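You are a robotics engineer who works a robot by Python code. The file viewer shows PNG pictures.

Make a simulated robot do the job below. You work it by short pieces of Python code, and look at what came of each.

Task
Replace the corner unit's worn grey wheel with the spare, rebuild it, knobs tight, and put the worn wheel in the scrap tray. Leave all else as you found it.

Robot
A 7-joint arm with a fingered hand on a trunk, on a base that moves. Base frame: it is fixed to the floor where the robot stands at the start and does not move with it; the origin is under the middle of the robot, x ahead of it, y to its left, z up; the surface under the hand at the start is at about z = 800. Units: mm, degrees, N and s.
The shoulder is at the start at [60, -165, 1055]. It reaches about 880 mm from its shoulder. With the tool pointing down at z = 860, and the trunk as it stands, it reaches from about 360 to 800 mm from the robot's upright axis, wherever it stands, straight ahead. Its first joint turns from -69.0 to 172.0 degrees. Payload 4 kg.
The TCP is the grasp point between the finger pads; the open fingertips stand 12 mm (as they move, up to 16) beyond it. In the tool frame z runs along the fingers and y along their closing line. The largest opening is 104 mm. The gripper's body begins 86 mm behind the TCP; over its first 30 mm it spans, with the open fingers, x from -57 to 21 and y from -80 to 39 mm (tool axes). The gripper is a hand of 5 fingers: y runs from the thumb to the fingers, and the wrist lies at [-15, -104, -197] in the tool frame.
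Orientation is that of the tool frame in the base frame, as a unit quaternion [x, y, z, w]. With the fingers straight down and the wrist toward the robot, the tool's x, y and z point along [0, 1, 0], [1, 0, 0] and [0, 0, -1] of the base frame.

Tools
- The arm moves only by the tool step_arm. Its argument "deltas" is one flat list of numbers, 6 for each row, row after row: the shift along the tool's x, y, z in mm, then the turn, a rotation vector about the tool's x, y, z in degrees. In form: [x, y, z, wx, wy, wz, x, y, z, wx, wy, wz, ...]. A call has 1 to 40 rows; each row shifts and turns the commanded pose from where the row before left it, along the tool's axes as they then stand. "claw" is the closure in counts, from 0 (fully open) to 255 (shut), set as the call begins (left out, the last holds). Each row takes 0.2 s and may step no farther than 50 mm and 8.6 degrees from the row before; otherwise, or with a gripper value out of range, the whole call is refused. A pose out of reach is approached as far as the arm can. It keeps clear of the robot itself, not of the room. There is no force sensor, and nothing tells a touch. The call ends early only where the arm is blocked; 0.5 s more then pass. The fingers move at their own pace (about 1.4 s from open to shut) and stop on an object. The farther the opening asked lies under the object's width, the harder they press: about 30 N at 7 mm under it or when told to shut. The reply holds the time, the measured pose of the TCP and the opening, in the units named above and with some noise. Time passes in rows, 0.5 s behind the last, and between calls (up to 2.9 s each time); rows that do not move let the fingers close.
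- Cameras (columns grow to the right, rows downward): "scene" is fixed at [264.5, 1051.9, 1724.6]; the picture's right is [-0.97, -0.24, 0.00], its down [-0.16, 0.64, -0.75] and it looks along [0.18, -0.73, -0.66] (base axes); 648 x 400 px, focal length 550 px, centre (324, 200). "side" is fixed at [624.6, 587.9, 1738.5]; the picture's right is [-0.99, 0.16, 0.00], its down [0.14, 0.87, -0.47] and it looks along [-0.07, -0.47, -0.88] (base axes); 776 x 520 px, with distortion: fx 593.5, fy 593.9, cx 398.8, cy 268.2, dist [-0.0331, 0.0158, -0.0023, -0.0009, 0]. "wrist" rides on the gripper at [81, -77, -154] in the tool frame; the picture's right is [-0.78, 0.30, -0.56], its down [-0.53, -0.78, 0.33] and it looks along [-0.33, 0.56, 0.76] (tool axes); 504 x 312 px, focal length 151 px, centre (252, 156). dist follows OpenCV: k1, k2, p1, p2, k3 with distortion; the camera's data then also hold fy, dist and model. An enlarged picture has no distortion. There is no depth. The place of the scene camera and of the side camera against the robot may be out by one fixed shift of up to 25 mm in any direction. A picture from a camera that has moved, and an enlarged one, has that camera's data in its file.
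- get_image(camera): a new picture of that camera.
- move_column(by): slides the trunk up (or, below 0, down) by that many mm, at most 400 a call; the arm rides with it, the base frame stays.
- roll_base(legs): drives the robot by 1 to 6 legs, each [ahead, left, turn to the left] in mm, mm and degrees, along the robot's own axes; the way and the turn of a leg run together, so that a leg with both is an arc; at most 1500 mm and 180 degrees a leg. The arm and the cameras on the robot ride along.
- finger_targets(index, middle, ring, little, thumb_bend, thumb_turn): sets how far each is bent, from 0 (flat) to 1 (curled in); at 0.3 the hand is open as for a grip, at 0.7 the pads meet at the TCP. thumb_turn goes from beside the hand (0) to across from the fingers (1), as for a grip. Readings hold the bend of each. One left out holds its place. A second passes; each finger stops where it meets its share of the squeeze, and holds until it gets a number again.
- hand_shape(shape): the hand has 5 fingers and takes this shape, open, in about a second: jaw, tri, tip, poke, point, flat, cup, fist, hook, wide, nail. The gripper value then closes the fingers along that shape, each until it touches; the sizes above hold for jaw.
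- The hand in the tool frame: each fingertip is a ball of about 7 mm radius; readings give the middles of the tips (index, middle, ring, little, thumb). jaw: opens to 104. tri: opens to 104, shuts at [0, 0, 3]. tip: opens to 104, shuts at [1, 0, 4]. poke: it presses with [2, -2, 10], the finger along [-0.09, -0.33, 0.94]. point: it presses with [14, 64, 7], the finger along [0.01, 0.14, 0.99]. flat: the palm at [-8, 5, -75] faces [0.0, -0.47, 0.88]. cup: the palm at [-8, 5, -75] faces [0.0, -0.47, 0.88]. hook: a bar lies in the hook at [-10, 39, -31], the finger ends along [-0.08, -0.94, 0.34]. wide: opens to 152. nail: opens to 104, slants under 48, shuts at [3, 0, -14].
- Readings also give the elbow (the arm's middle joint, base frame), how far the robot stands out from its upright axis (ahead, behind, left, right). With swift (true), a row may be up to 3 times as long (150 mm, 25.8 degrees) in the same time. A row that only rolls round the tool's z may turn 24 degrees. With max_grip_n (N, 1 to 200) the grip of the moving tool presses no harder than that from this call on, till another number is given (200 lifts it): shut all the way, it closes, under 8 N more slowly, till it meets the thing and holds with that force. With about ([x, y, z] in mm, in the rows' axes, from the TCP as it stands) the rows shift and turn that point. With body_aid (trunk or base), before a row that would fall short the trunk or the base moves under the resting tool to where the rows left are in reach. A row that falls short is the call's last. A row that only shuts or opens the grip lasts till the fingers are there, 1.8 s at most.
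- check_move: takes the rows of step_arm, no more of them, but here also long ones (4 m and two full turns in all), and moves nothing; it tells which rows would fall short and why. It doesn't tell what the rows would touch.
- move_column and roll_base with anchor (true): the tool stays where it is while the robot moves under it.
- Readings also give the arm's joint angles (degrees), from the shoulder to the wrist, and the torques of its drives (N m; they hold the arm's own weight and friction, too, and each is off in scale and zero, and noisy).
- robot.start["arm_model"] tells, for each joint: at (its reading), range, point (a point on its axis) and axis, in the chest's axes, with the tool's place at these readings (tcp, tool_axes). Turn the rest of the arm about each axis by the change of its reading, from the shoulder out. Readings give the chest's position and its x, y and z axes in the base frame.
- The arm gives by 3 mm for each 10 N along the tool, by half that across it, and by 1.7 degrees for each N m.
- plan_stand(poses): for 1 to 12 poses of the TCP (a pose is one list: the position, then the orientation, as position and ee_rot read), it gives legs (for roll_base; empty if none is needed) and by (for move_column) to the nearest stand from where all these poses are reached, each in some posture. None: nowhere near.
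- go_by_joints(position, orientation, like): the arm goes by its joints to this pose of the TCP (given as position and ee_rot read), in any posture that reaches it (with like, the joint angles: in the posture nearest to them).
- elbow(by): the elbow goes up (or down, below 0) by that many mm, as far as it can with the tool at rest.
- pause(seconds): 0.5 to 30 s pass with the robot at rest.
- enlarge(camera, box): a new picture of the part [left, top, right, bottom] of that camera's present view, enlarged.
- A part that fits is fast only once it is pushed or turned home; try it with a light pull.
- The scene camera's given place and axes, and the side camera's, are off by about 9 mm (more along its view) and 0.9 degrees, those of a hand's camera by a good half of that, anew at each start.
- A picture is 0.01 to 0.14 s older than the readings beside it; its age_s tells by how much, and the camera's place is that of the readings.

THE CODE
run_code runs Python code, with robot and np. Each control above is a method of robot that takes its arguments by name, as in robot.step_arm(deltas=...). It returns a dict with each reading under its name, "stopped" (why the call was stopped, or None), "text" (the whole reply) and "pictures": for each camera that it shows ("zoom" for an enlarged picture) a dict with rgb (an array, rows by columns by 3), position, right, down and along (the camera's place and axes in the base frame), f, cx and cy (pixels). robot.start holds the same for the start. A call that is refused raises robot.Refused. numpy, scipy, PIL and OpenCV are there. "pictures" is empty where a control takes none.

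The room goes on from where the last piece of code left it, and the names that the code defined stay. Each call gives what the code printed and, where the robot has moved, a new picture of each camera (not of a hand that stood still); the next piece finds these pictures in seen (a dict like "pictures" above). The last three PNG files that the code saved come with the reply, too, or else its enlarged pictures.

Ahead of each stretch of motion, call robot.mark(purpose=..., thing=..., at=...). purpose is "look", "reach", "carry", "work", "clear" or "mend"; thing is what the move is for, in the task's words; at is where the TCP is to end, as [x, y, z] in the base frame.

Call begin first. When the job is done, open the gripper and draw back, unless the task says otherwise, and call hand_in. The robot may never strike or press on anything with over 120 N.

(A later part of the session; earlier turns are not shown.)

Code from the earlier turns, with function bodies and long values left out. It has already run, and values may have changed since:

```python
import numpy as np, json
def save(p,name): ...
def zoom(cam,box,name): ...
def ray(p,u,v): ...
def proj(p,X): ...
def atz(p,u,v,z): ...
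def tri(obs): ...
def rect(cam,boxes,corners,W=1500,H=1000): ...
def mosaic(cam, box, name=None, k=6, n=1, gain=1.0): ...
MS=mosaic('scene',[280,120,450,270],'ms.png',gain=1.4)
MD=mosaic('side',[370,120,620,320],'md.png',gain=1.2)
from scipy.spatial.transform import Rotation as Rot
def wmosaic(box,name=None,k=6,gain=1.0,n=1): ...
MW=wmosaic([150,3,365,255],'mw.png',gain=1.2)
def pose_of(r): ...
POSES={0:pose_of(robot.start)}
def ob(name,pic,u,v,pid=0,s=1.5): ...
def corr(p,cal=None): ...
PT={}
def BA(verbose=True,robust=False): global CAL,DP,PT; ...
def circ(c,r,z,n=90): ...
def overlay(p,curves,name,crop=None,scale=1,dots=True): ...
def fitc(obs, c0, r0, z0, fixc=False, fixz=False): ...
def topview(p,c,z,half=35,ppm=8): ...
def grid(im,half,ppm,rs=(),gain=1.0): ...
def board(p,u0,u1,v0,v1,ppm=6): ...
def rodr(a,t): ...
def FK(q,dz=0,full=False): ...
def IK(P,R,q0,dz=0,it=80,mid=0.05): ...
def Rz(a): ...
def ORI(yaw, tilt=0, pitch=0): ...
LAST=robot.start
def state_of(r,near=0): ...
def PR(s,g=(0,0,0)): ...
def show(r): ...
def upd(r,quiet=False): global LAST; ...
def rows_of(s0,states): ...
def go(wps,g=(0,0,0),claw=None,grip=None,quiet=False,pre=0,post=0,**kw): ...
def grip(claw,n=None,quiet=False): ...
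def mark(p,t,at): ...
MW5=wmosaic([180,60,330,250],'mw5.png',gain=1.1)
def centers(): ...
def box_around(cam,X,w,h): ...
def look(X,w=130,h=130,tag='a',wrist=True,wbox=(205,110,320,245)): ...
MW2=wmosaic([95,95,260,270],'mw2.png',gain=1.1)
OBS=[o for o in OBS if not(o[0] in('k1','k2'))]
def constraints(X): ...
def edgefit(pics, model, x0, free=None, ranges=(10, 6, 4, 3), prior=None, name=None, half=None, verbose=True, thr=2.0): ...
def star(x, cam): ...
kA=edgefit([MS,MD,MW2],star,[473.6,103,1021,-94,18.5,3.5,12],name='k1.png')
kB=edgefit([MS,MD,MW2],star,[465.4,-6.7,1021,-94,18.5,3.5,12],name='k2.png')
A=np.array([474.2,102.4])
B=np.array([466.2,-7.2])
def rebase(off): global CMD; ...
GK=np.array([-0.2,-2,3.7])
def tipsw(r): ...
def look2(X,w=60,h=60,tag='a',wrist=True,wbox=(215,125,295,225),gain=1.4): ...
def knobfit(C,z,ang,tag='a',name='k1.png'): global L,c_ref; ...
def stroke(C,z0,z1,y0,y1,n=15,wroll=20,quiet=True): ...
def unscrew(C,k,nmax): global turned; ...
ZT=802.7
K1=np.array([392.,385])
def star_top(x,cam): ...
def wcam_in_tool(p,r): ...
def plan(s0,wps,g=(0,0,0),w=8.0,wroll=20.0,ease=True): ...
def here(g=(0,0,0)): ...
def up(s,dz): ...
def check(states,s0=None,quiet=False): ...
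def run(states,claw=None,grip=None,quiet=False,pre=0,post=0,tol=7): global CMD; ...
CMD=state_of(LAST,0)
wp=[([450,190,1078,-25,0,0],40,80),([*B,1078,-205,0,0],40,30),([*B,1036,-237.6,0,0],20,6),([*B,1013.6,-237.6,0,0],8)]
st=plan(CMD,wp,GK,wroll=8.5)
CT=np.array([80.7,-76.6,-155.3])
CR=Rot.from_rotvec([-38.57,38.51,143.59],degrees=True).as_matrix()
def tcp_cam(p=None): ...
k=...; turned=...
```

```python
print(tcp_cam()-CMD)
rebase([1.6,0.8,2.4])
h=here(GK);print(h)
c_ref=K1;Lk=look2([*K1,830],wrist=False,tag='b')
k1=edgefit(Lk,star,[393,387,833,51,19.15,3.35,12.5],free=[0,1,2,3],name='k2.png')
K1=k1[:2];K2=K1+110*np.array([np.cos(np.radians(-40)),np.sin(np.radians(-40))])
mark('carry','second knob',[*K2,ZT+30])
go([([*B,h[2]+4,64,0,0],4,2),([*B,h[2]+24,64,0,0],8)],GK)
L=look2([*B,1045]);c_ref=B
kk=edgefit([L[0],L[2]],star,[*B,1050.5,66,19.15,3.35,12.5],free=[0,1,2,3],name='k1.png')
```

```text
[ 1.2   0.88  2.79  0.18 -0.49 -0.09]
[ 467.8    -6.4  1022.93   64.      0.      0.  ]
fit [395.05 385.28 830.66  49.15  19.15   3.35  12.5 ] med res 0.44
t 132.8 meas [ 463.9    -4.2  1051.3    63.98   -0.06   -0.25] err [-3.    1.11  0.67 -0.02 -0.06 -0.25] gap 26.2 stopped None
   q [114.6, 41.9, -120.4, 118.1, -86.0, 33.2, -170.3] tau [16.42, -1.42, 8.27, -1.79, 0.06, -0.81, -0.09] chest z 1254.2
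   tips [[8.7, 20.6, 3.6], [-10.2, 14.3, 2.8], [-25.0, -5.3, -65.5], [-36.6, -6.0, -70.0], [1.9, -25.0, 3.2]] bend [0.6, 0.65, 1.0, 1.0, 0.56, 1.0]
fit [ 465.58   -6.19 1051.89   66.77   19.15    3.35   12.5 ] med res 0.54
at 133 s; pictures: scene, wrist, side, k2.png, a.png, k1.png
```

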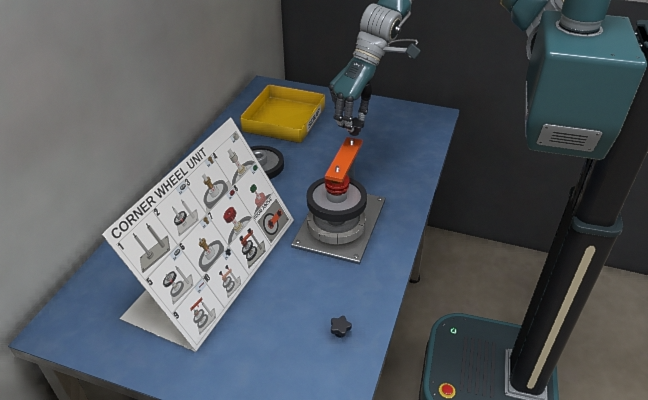

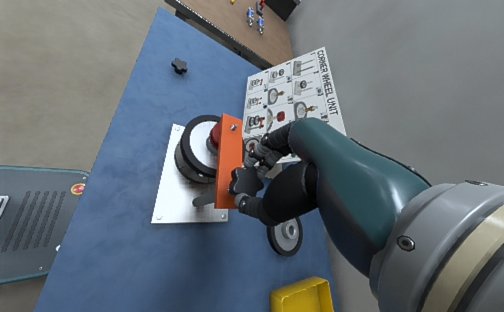

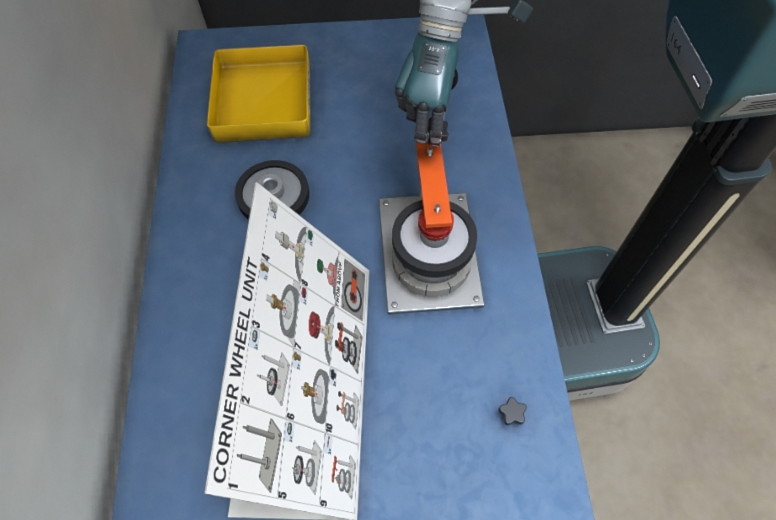

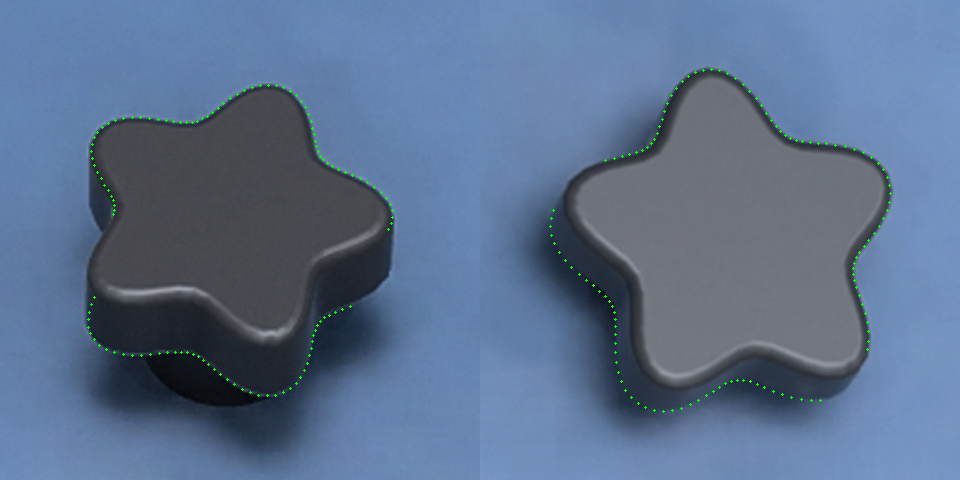

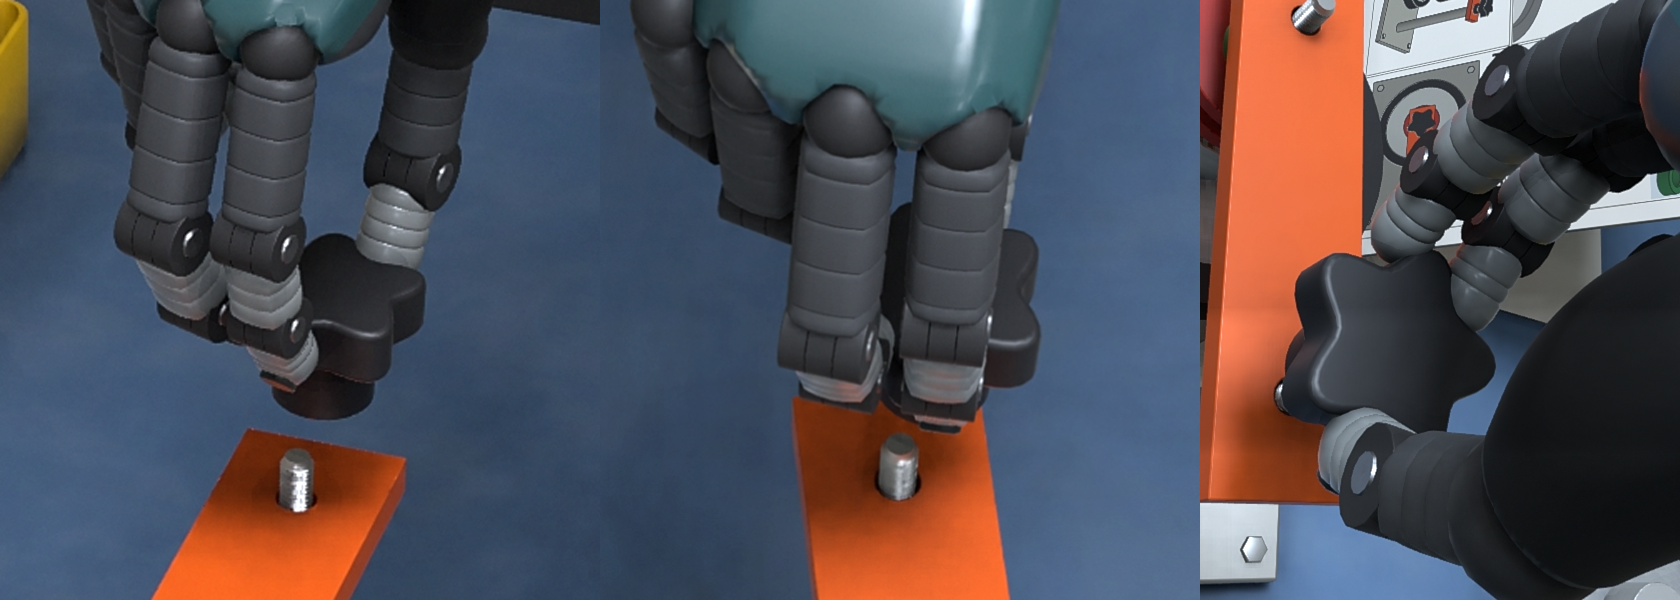

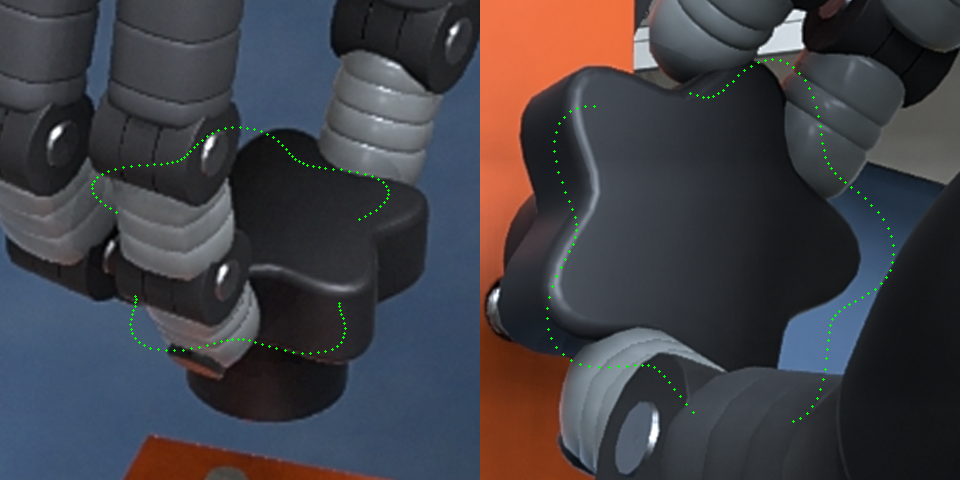

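```python
kk=edgefit([L[0],L[2]],star,[460.5,-5,1050,69,19.15,3.35,12.5],free=[0,1,2,3],name='k1.png',ranges=(14,8,5,3))
print(tcp_cam(),state_of(LAST,60),CMD)
SA=look2([*A,1000],40,40,tag='b',wrist=False)
```

```text
fit [ 460.01   -5.8  1051.94   62.12   19.15    3.35   12.5 ] med res 0.63
[ 463.51   -3.62 1052.26   63.92    0.06   -0.33] [ 463.9    -4.2  1051.3    63.98   -0.06   -0.25] [ 466.9    -5.31 1050.63   64.      0.      0.  ]
at 133 s; pictures: k1.png, b.png
```

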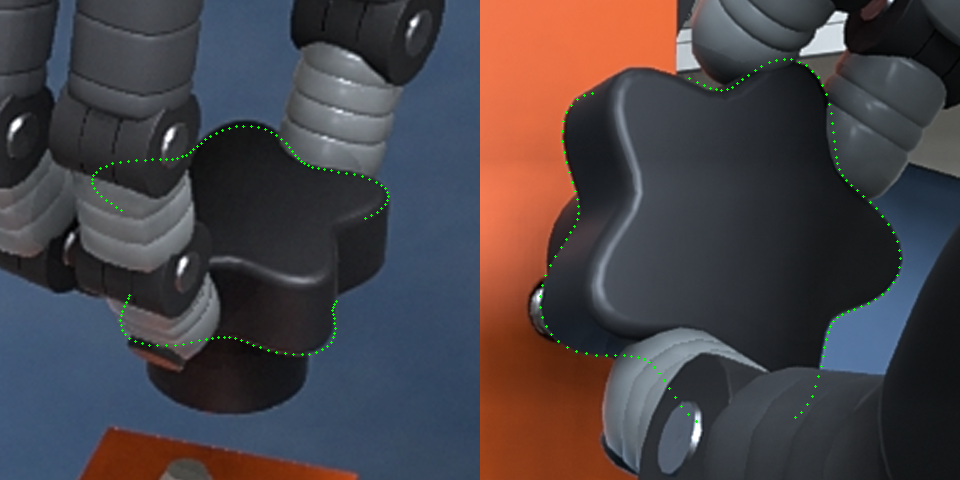

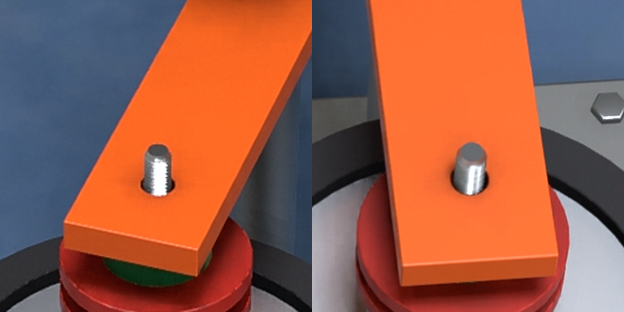

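```python
STUDA=tri([(corr(SA[0]),157*240/312,150*240/312),(corr(SA[1]),473-312,152)]);print(STUDA)
rebase([-2.5,1.3,1.0])
g=np.array([2.5,-3.3,30.]);h=here(g);ZL=801.5
wp=[([470,40,1050,58,0,0],35,30),([*K2+[0,-30],1050,50,0,0],45,70),([*K2,950,50,0,0],40,40),([*K2,ZL+16,50,0,0],35,8),([*K2,ZL-0.5,50,0,0],5)]
st=plan(CMD,wp,g,wroll=8);mark('carry','second knob',st[-1]);run(st);print(tcp_cam()-CMD,LAST['elbow'])
L=look2([*K2,825]);c_ref=K2
kk=edgefit([L[0],L[2]],star,[*K2,ZL+31,50,19.15,3.35,12.5],free=[0,1,2,3],name='k1.png',ranges=(14,8,5,3))
```

```text
(array([ 473.89,  103.34, 1004.51]), [0.3, 0.3])
t 137.6 meas [485.2  318.3  833.9   50.01   0.23  -0.28] err [ 1.85  2.81  2.9   0.01  0.23 -0.28] gap 25.3 stopped None
   q [63.6, -12.0, -97.5, 63.5, -137.1, 46.6, -138.3] tau [18.03, -5.07, 7.5, 2.07, -0.23, -0.5, -0.05] chest z 1256.7
   tips [[8.7, 20.6, 3.6], [-9.3, 14.4, 4.3], [-25.0, -5.3, -65.5], [-36.6, -6.0, -70.0], [-0.3, -25.0, 3.0]] bend [0.59, 0.65, 1.0, 1.0, 0.56, 1.0]
[ 0.69  3.85  1.35 -0.04  0.23 -0.2 ] [352.0, -76.3, 1107.6]
fit [479.29 316.74 835.05  48.87  19.15   3.35  12.5 ] med res 0.63
at 138 s; pictures: scene, wrist, side, a.png, k1.png
```

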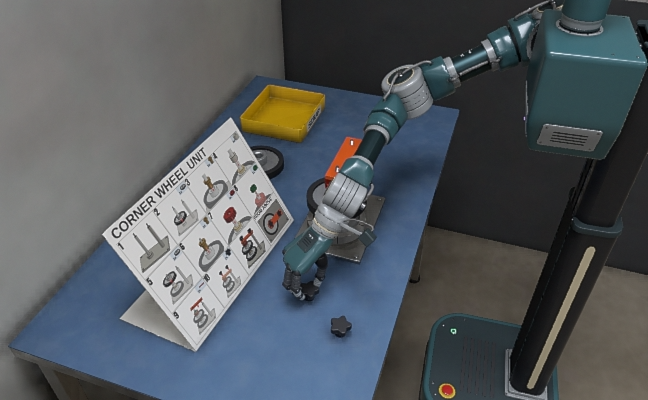

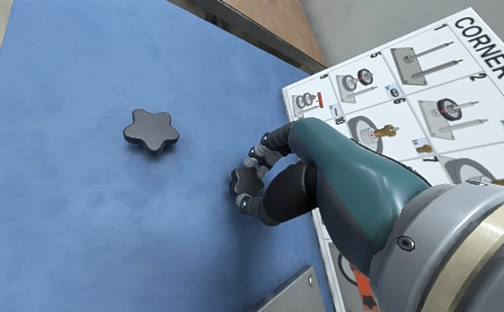

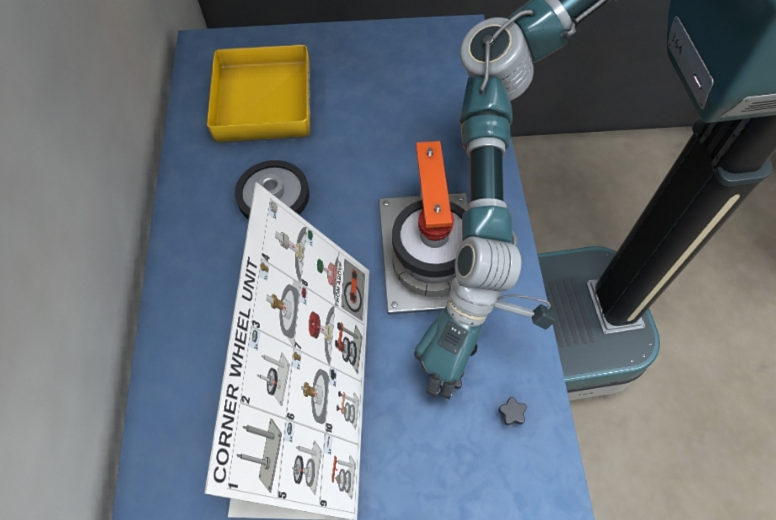

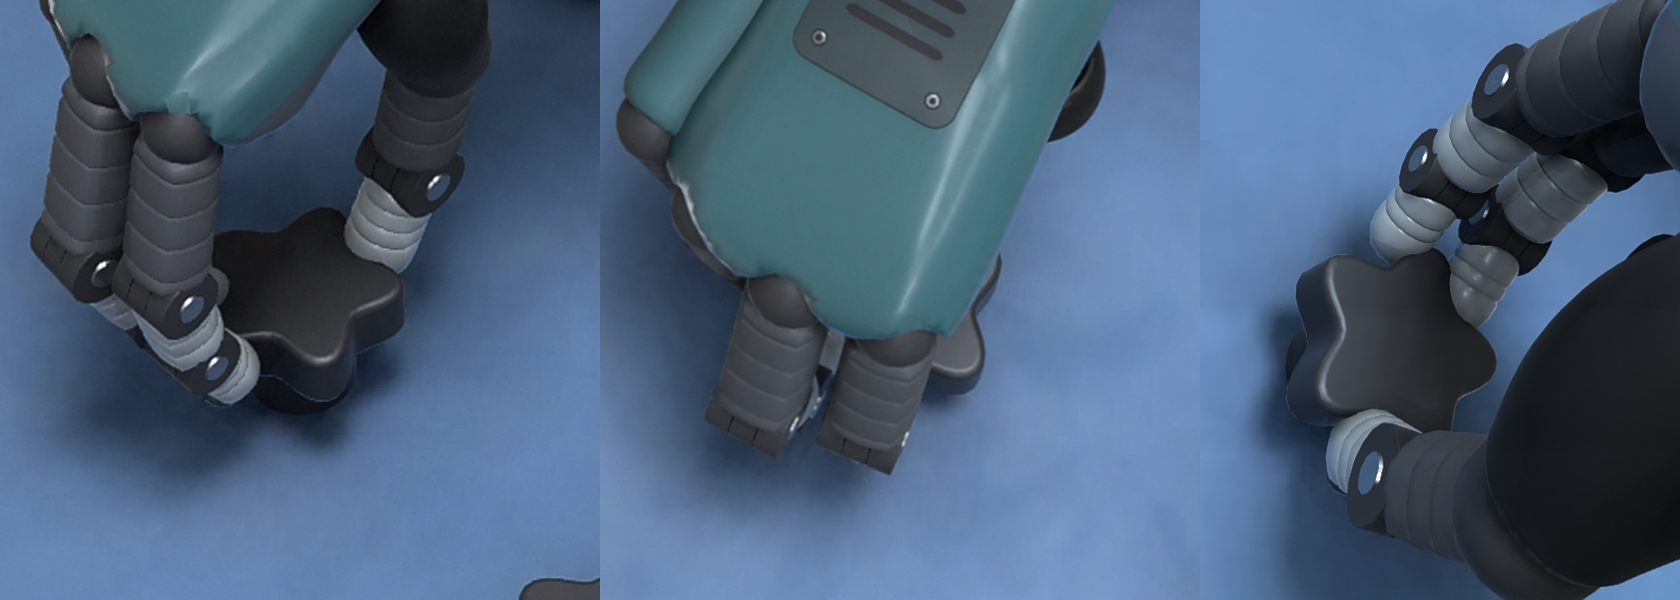

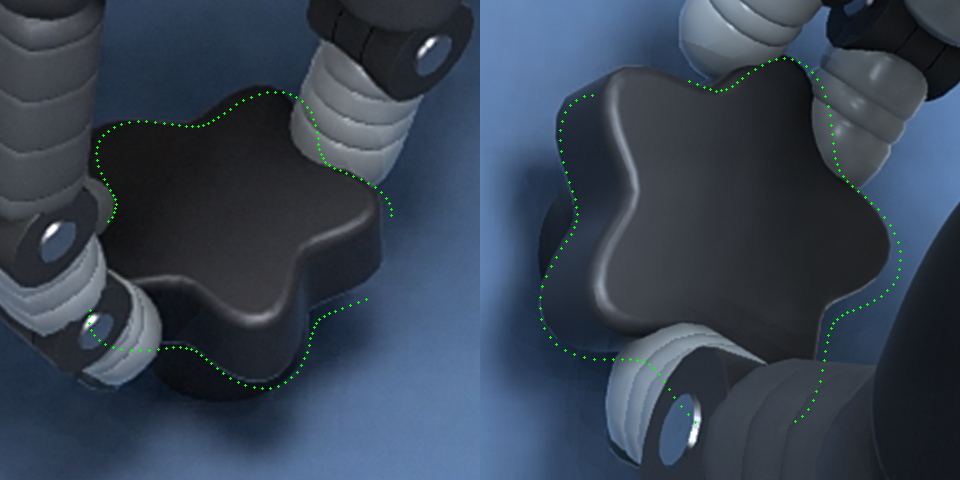

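```python
go([(up(CMD,-3.3),3)],ease=False);e1=tcp_cam()-CMD;print(e1)
Lc=look2([*K2,825],tag='b')
POSES[3]=pose_of(LAST);Lp3=Lc;R3=LAST
MD6=mosaic('side',box_around('side',[440,280,960],110,150),'md6.png',gain=1.2);MS6=mosaic('scene',box_around('scene',[440,280,940],110,120),'ms6.png',gain=1.4)
MW6=wmosaic([110,90,330,305],None,gain=1.1)
```

```text
t 138.3 meas [484.3  316.   830.1   50.01   0.12  -0.32] err [ 0.95  0.51  2.4   0.01  0.12 -0.32] gap 25.7 stopped None
   q [63.3, -11.9, -97.7, 63.4, -137.4, 46.3, -138.2] tau [17.56, -4.95, 7.46, 2.55, -0.3, -0.53, 0.0] chest z 1256.6
   tips [[8.7, 20.6, 3.6], [-9.3, 14.4, 4.3], [-25.0, -5.3, -65.5], [-36.6, -6.0, -70.0], [-0.3, -25.0, 3.0]] bend [0.6, 0.65, 1.0, 1.0, 0.56, 1.0]
[-0.06  1.74  2.2   0.04  0.15 -0.09]
at 138 s; pictures: scene, wrist, side, b.png, md6.png, ms6.png
```

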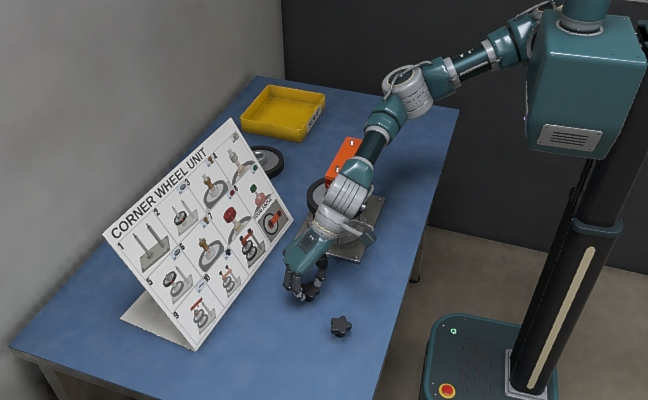

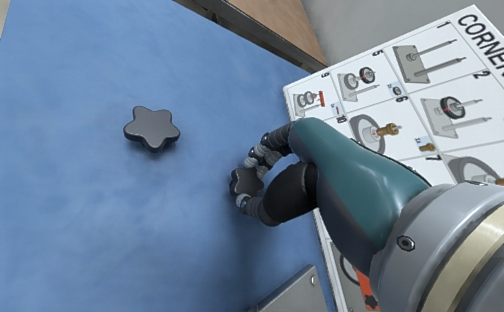

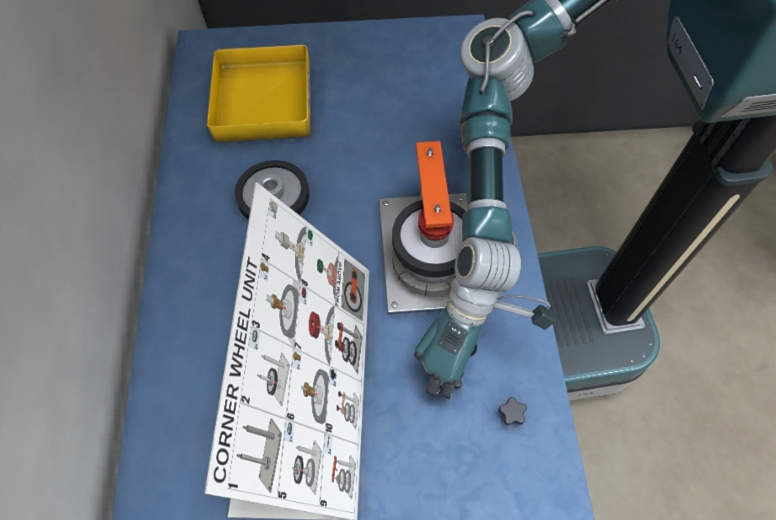

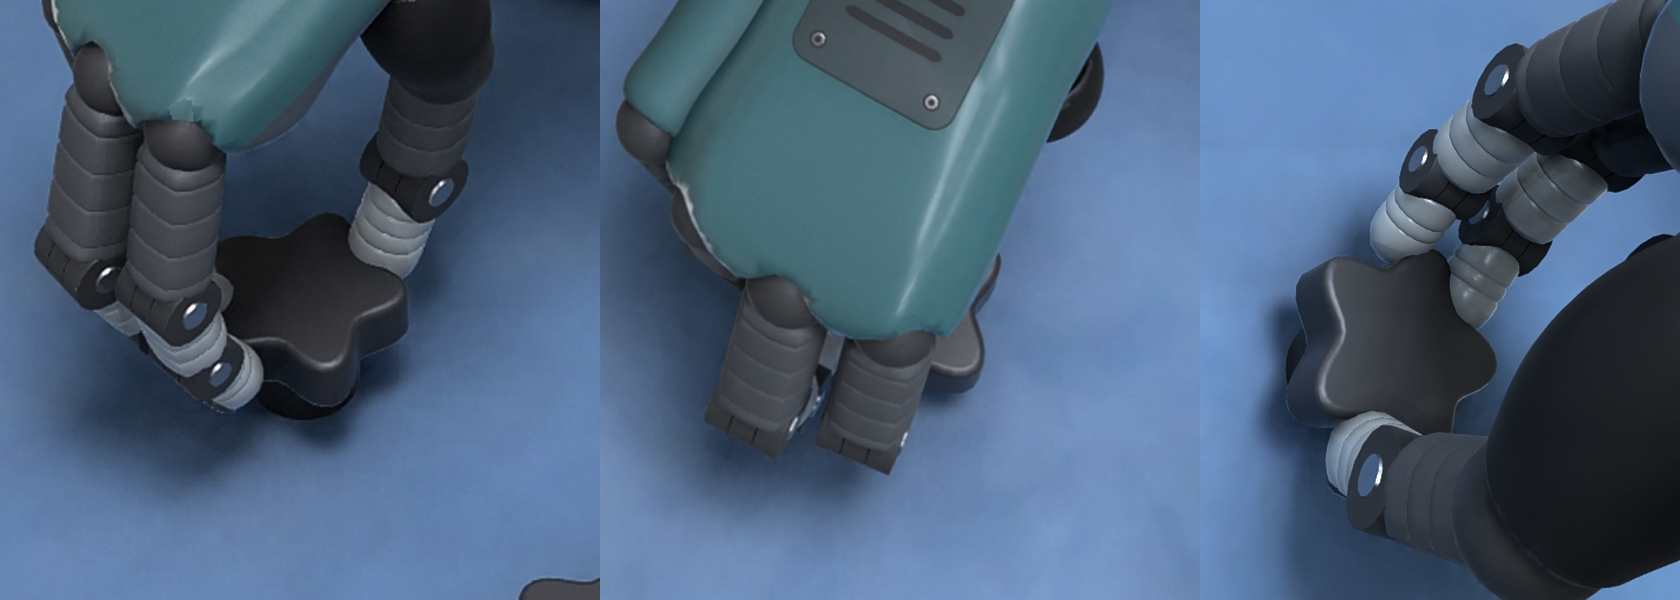

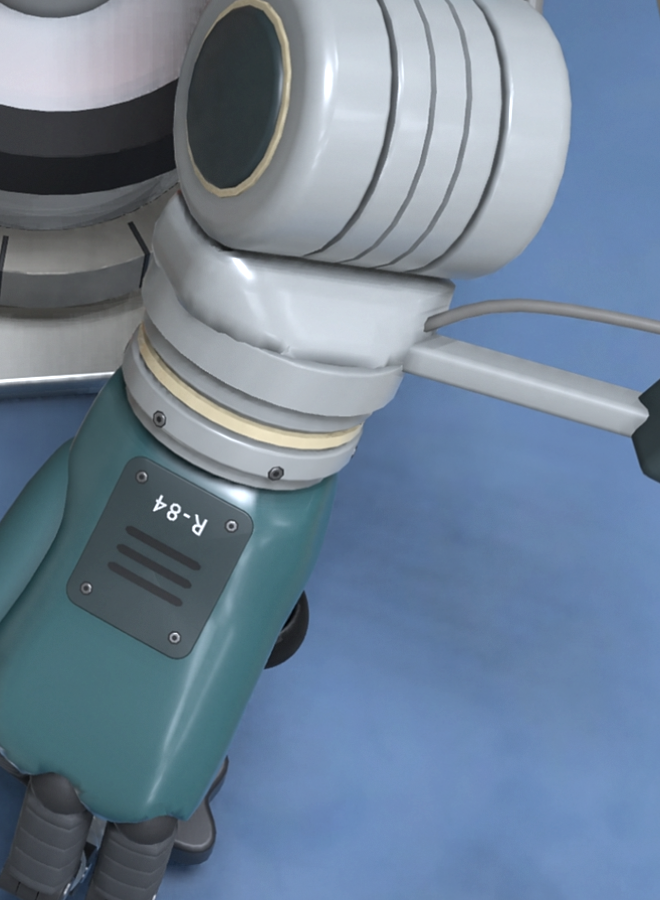

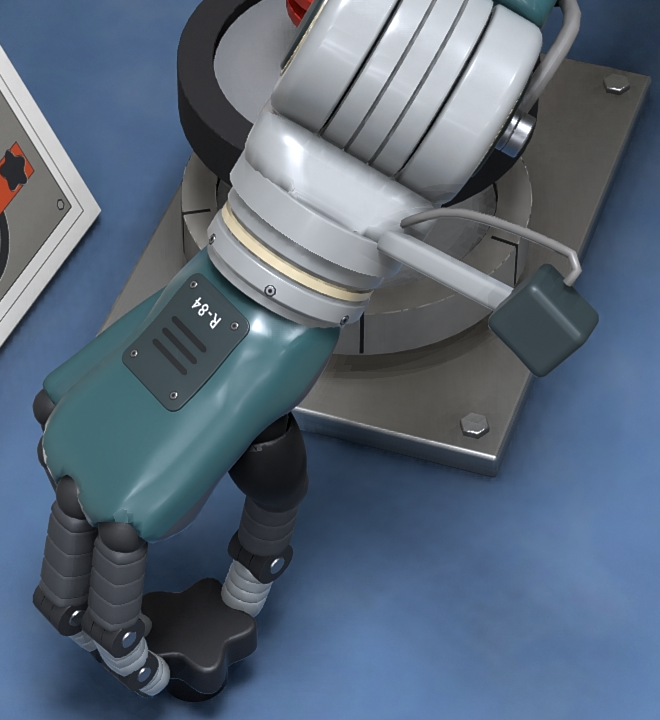

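```python
def pose_avg():
    s=(state_of(LAST,CMD[3])+tcp_cam())/2;return s
POSES[3]=PR(pose_avg())
for k_,a,b in [('T:s1',(173,395),(174,637)),('T:s2',(134,353),(86,588)),('T:s3',(193,285),(142,477)),('T:s4',(234,325),(231,526)),('T:w0',(212,239),(159,418)),('T:w1',(270,290),(276,473))]:
    ob(k_,MS6,*a,3);ob(k_,MD6,*b,3)
ob('T:w2',MS6,345,320,3)
save(MW6,'mw6.png')
for n in('fBL','c56','c12','fTL','boltFL'): print(n,proj(corr(MW6),PT[n]))
```

```text
fBL [[1066.39   -1.87]]
c56 [[1418.25  145.91]]
c12 [[1801.05   20.33]]
fTL [[2044.3  -417.84]]
boltFL [[1237.49 1149.9 ]]
at 138 s; pictures: mw6.png
```

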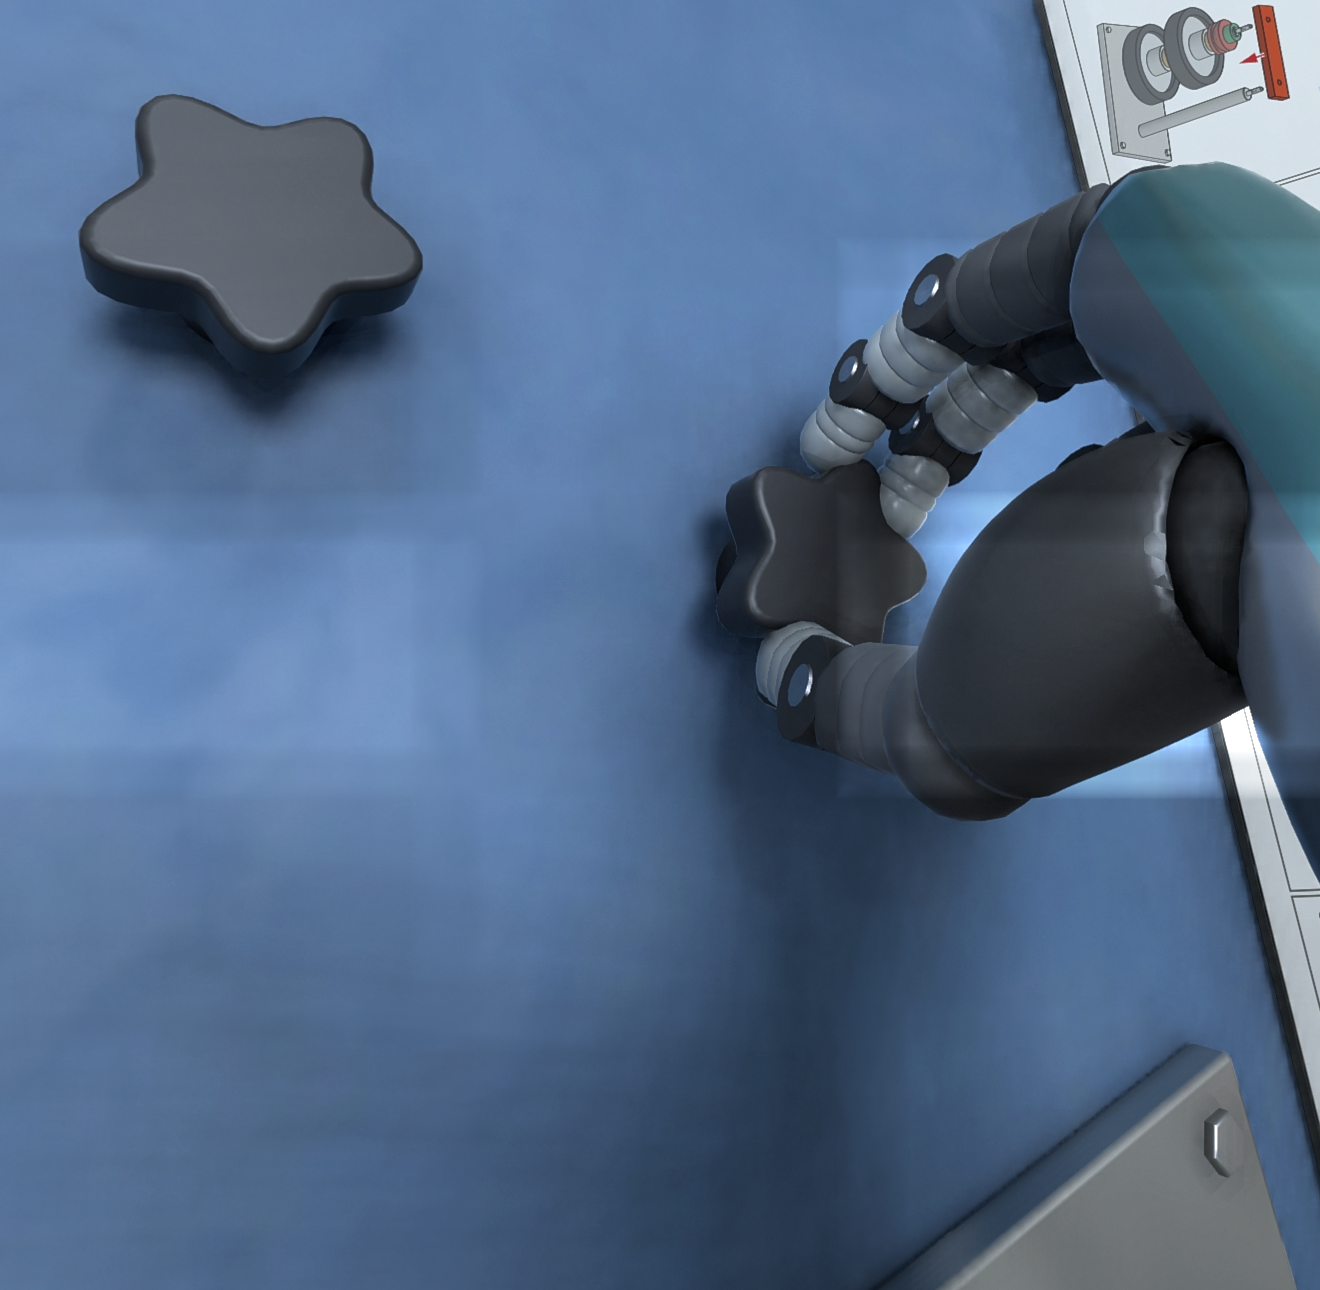

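```python
def wfix(p,PRp):
    P,R=PRp;Rc=R@CR;p['position']=P+R@CT;p['right'],p['down'],p['along']=Rc.T;return p
def cam_pose(p):
    Rc=np.stack([p['right'],p['down'],p['along']],1);U,_,Vt=np.linalg.svd(Rc);R=U@Vt@CR.T;return p['position']-R@CT,R
for pid,p in((0,MW),(1,MW5),(2,MW2)):
    P1,R1=cam_pose(p);P0_,R0_=POSES[pid];print(P1-P0_)
    POSES[pid]=((P1+P0_)/2,Rot.from_matrix([R1,R0_]).mean().as_matrix())
for o in OBS:
    if o[1]['cam']=='wrist': wfix(o[1],POSES[o[4]])
wfix(MW6,POSES[3]);c_ref=K1
for p in(Lk[0],Lk[1],MW6):
    x=edgefit([p],star,[*K1,830.7,49,19.15,3.35,12.5],free=[0,1,3],ranges=(14,8,5,3),name='k1.png');uv=proj(corr(p),x[:3])[0];ob('K1top',p,*uv,3,1.0)
ob('boltFL',MW6,1229,1143,3,2.5)
_c1=constraints
def constraints(X): return _c1(X)+[(X['K1top'][2]-X['tabA'][2]-30.1)/.4]
BA()
for k_ in('boltFL','boltBR','barFL','barFLb','tabA','K1top','T:s1','T:w2'): print(k_,PT[k_])
c_ref=A;kA=edgefit([MS,MD,MW2],star,kA,ranges=(5,3,2));c_ref=B;kB=edgefit([MS,MD,MW2],star,kB,ranges=(5,3,2))
```

```text
[0.91 0.49 0.56]
[-0.37 -1.12 -0.52]
[-0.28  0.46  0.89]
fit [395.21 385.41 830.7   49.16  19.15   3.35  12.5 ] med res 0.21
fit [394.98 385.22 830.7   49.2   19.15   3.35  12.5 ] med res 0.33
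fit [394.46 385.76 830.7   49.23  19.15   3.35  12.5 ] med res 0.59
CAL [[ 14.56 -10.24  -4.73   0.41  -0.88  -0.71]
 [ 12.6    2.51 -13.09   0.17   0.16  -0.28]
 [ -0.28   4.67   8.93  -0.51   0.1   -0.05]] shift [-11.68   2.35   9.57] rms 0.5260884324212312
  res T:s4 scene 0 [-5.71 -0.13]
  res c56 scene 0 [-0.06  3.54]
  res barFR wrist 1 [-1.56 -3.46]
  res T:s3 scene 2 [-3.26 -3.96]
cons [ 0.23  0.21 -0.16 -0.19  0.44 -0.36 -0.03 -0.05  0.01 -0.2  -0.05  0.   -0.   -0.22  0.82  0.   -0.02  0.06 -0.01  0.    0.2  -0.14 -0.07  0.04  0.08 -0.04
  0.06  0.01  0.25 -0.3  -0.02  0.38  0.    0.16  0.07  0.44 -0.81 -0.1   0.13  0.15 -0.21]
[[ 0.25  0.24 -0.56  0.04 -0.1   0.04]
 [-0.24 -0.13  0.43  0.    0.06 -0.  ]
 [-0.17 -0.14 -0.12  0.1   0.06 -0.01]
 [ 0.15 -0.06  0.32 -0.04  0.08 -0.04]]
boltFL [550.74 169.24 815.99]
boltBR [392.43 -33.38 815.99]
barFL [495.66 125.5  991.2 ]
barFLb [495.42 125.38 982.46]
tabA [ 941.86 -604.22  801.37]
K1top [394.78 385.77 831.38]
T:s1 [  -1.16   -0.25 -116.12]
T:w2 [  14.97  -58.4  -130.98]
fit [ 474.39  102.42 1021.14  -93.8    19.21    3.35   12.2 ] med res 0.49
fit [ 466.68   -7.03 1021.45  -93.6    19.05    3.39   12.78] med res 0.46
at 138 s; pictures: k1.png
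```

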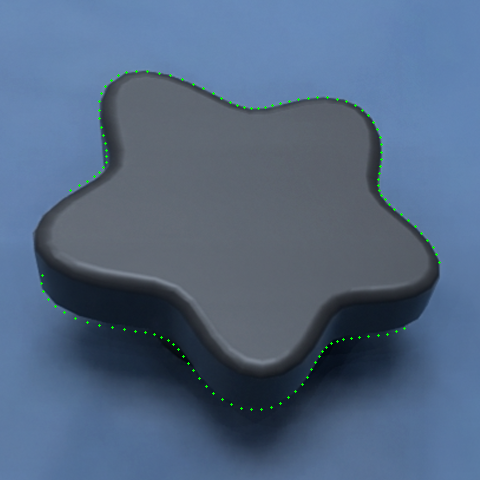

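```python
ZT=801.4;A=np.array([474.4,102.5]);B=np.array([466.6,-7.1]);M=(A+B)/2;K1=PT['K1top'][:2].copy()
YB=np.degrees(np.arctan2(*(B-A)[::-1]))+90;print(YB)
mark('clear','second knob',up(CMD,60));grip(110,quiet=True)
rebase([0,0.7,1.2])
GB=np.array([0,-1.3,3.7]);h=here(GB)
wp=[(up(h,60),25,25),([470,270,1050,35,0,0],45,70),([*M,1050,YB,0,0],42,35),([*M,1004,YB,0,0],20)]
st=plan(CMD,wp,GB,wroll=8.4);mark('reach','orange bar',[*M,991]);run(st);print(tcp_cam()-CMD)
Lk=look2([*K2,830],wrist=False,tag='b');c_ref=K2
k2=edgefit(Lk,star,[*K2,831.4,49,19.15,3.35,12.5],free=[0,1,2,3],ranges=(14,8,5,3));K2=k2[:2]
L=look2([*M,995],80,70)
```

```text
-4.070755989356712
t 144.1 meas [ 472.     46.   1006.     -4.3     0.48    0.18] err [ 0.2  -1.61 -1.7  -0.23  0.48  0.18] gap 60.5 stopped None
   q [79.9, 23.3, -89.0, 119.1, -136.5, 97.2, -83.0] tau [16.95, -0.96, 8.1, 0.38, -0.71, 0.27, -0.03] chest z 1254.2
   tips [[7.9, 37.5, 3.1], [-9.1, 36.7, 4.4], [-25.7, -6.8, -54.9], [-36.2, -7.7, -62.2], [0.2, -38.5, 3.4]] bend [0.47, 0.47, 0.95, 0.96, 0.47, 0.99]
[-1.36  0.36 -0.74 -0.32  0.44  0.02]
fit [477.7  318.67 831.13  29.46  19.15   3.35  12.5 ] med res 0.6
at 144 s; pictures: scene, wrist, side, b.png, a.png
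```

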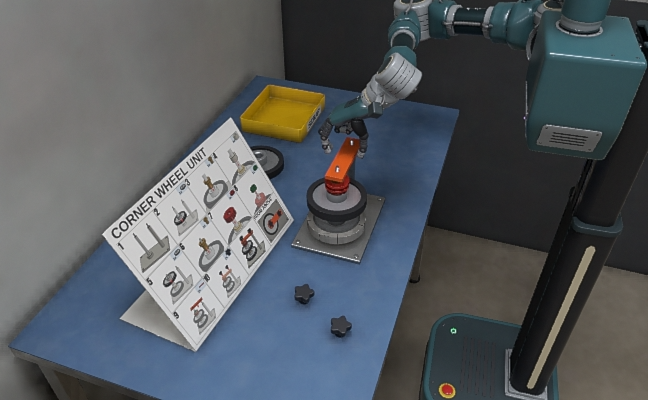

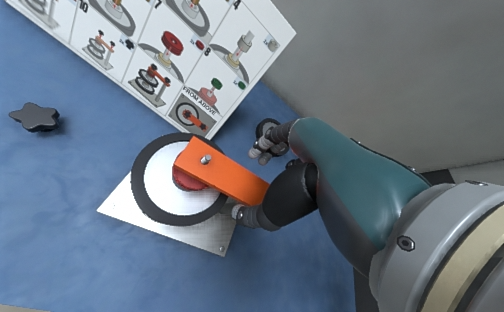

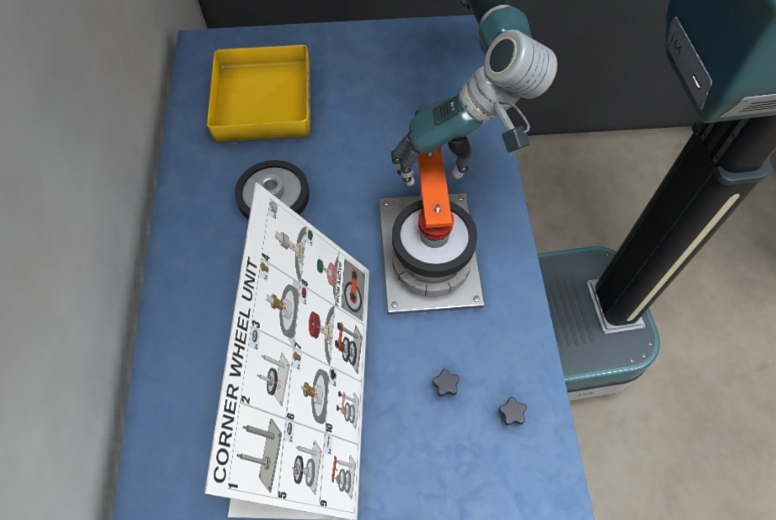

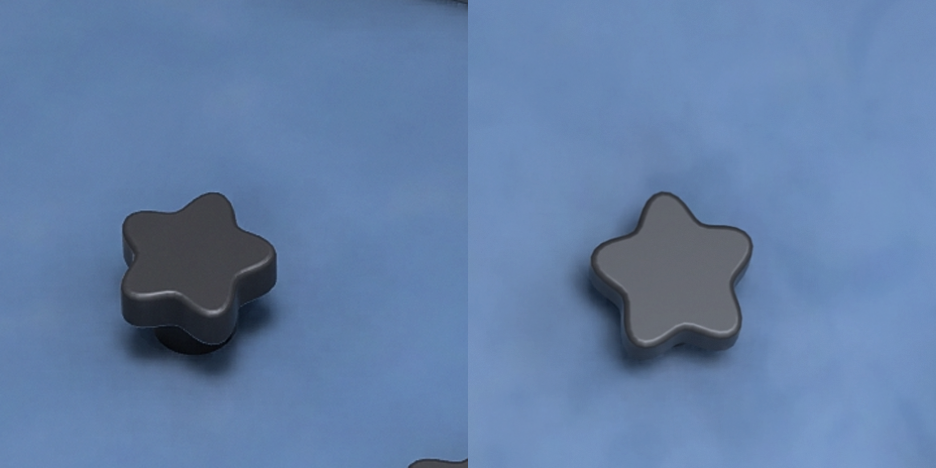

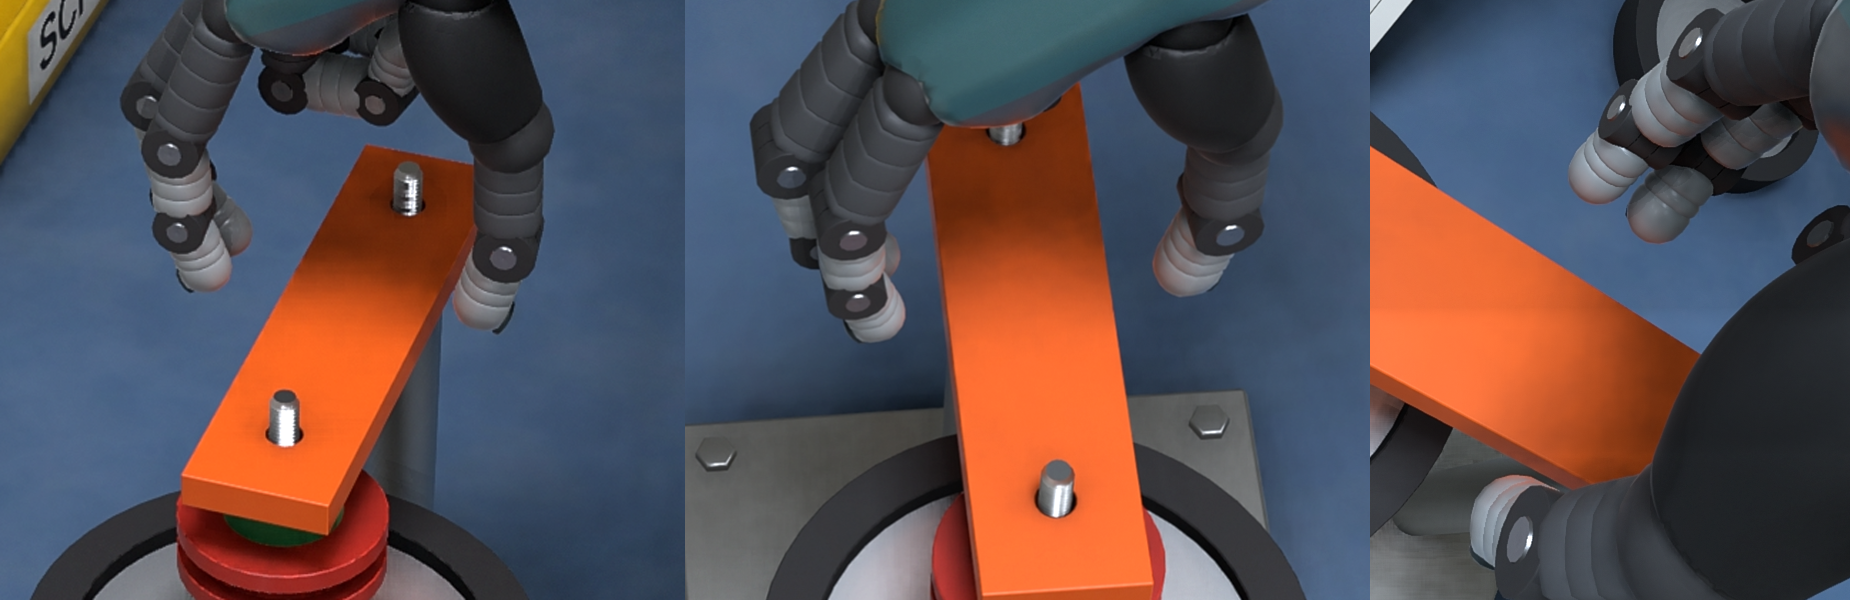

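```python
c_ref=K2;k2=edgefit(Lk,star,[481,314.5,831.4,52,19.15,3.35,12.5],free=[0,1,2,3],ranges=(14,8,5,3),name='k2.png');K2=k2[:2]
rebase([-0.5,-0.6,-1.0,-0.25,0.45,0.1])
go([([*M,987,YB,0,0],8)],GB,quiet=True)
grip(255,20);print(tipsw(LAST),tcp_cam()-CMD)
mark('carry','orange bar',[*(K1+K2)/2,840])
go([([*M,1017,YB,0,0],6)],GB);print(tcp_cam()-CMD)
L=look2([*M,1010],80,70)
```

```text
fit [484.09 315.93 828.83  58.14  19.15   3.35  12.5 ] med res 0.74
t 147.2 meas [472.6   48.9  990.    -3.81   0.     0.  ] err [ 0.8   1.29 -0.7   0.26  0.    0.  ] gap 33.6 stopped None
   q [78.7, 22.6, -90.8, 118.0, -138.5, 95.9, -82.9] tau [17.09, 0.39, 8.12, 1.04, -0.77, 0.2, -0.14] chest z 1254.2
   tips [[8.5, 23.3, 3.8], [-8.9, 23.1, 4.8], [-25.2, -5.7, -58.1], [-36.0, -7.9, -64.3], [-0.5, -25.8, 2.2]] bend [0.57, 0.58, 0.97, 0.98, 0.56, 1.0]
[[496.41  55.83 986.2 ]
 [495.06  38.48 985.2 ]
 [446.82  50.12 987.8 ]] [ 0.85  2.31 -0.02  0.16  0.02 -0.01]
t 149.1 meas [ 473.2    48.8  1020.     -3.81    0.      0.  ] err [ 1.4   1.19 -0.7   0.26  0.    0.  ] gap 30.9 stopped None
   q [81.5, 22.7, -88.1, 118.9, -134.6, 97.9, -83.8] tau [18.27, -1.01, 8.94, 0.35, -0.71, 0.21, -0.08] chest z 1254.2
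   tips [[7.7, 23.0, 3.6], [-8.9, 23.1, 4.8], [-25.4, -5.4, -65.2], [-37.3, -5.9, -71.1], [0.8, -26.1, 3.1]] bend [0.58, 0.58, 1.0, 1.0, 0.56, 1.0]
[ 1.43  1.98  0.17  0.2   0.07 -0.05]
at 149 s; pictures: scene, wrist, side, k2.png, a.png
```

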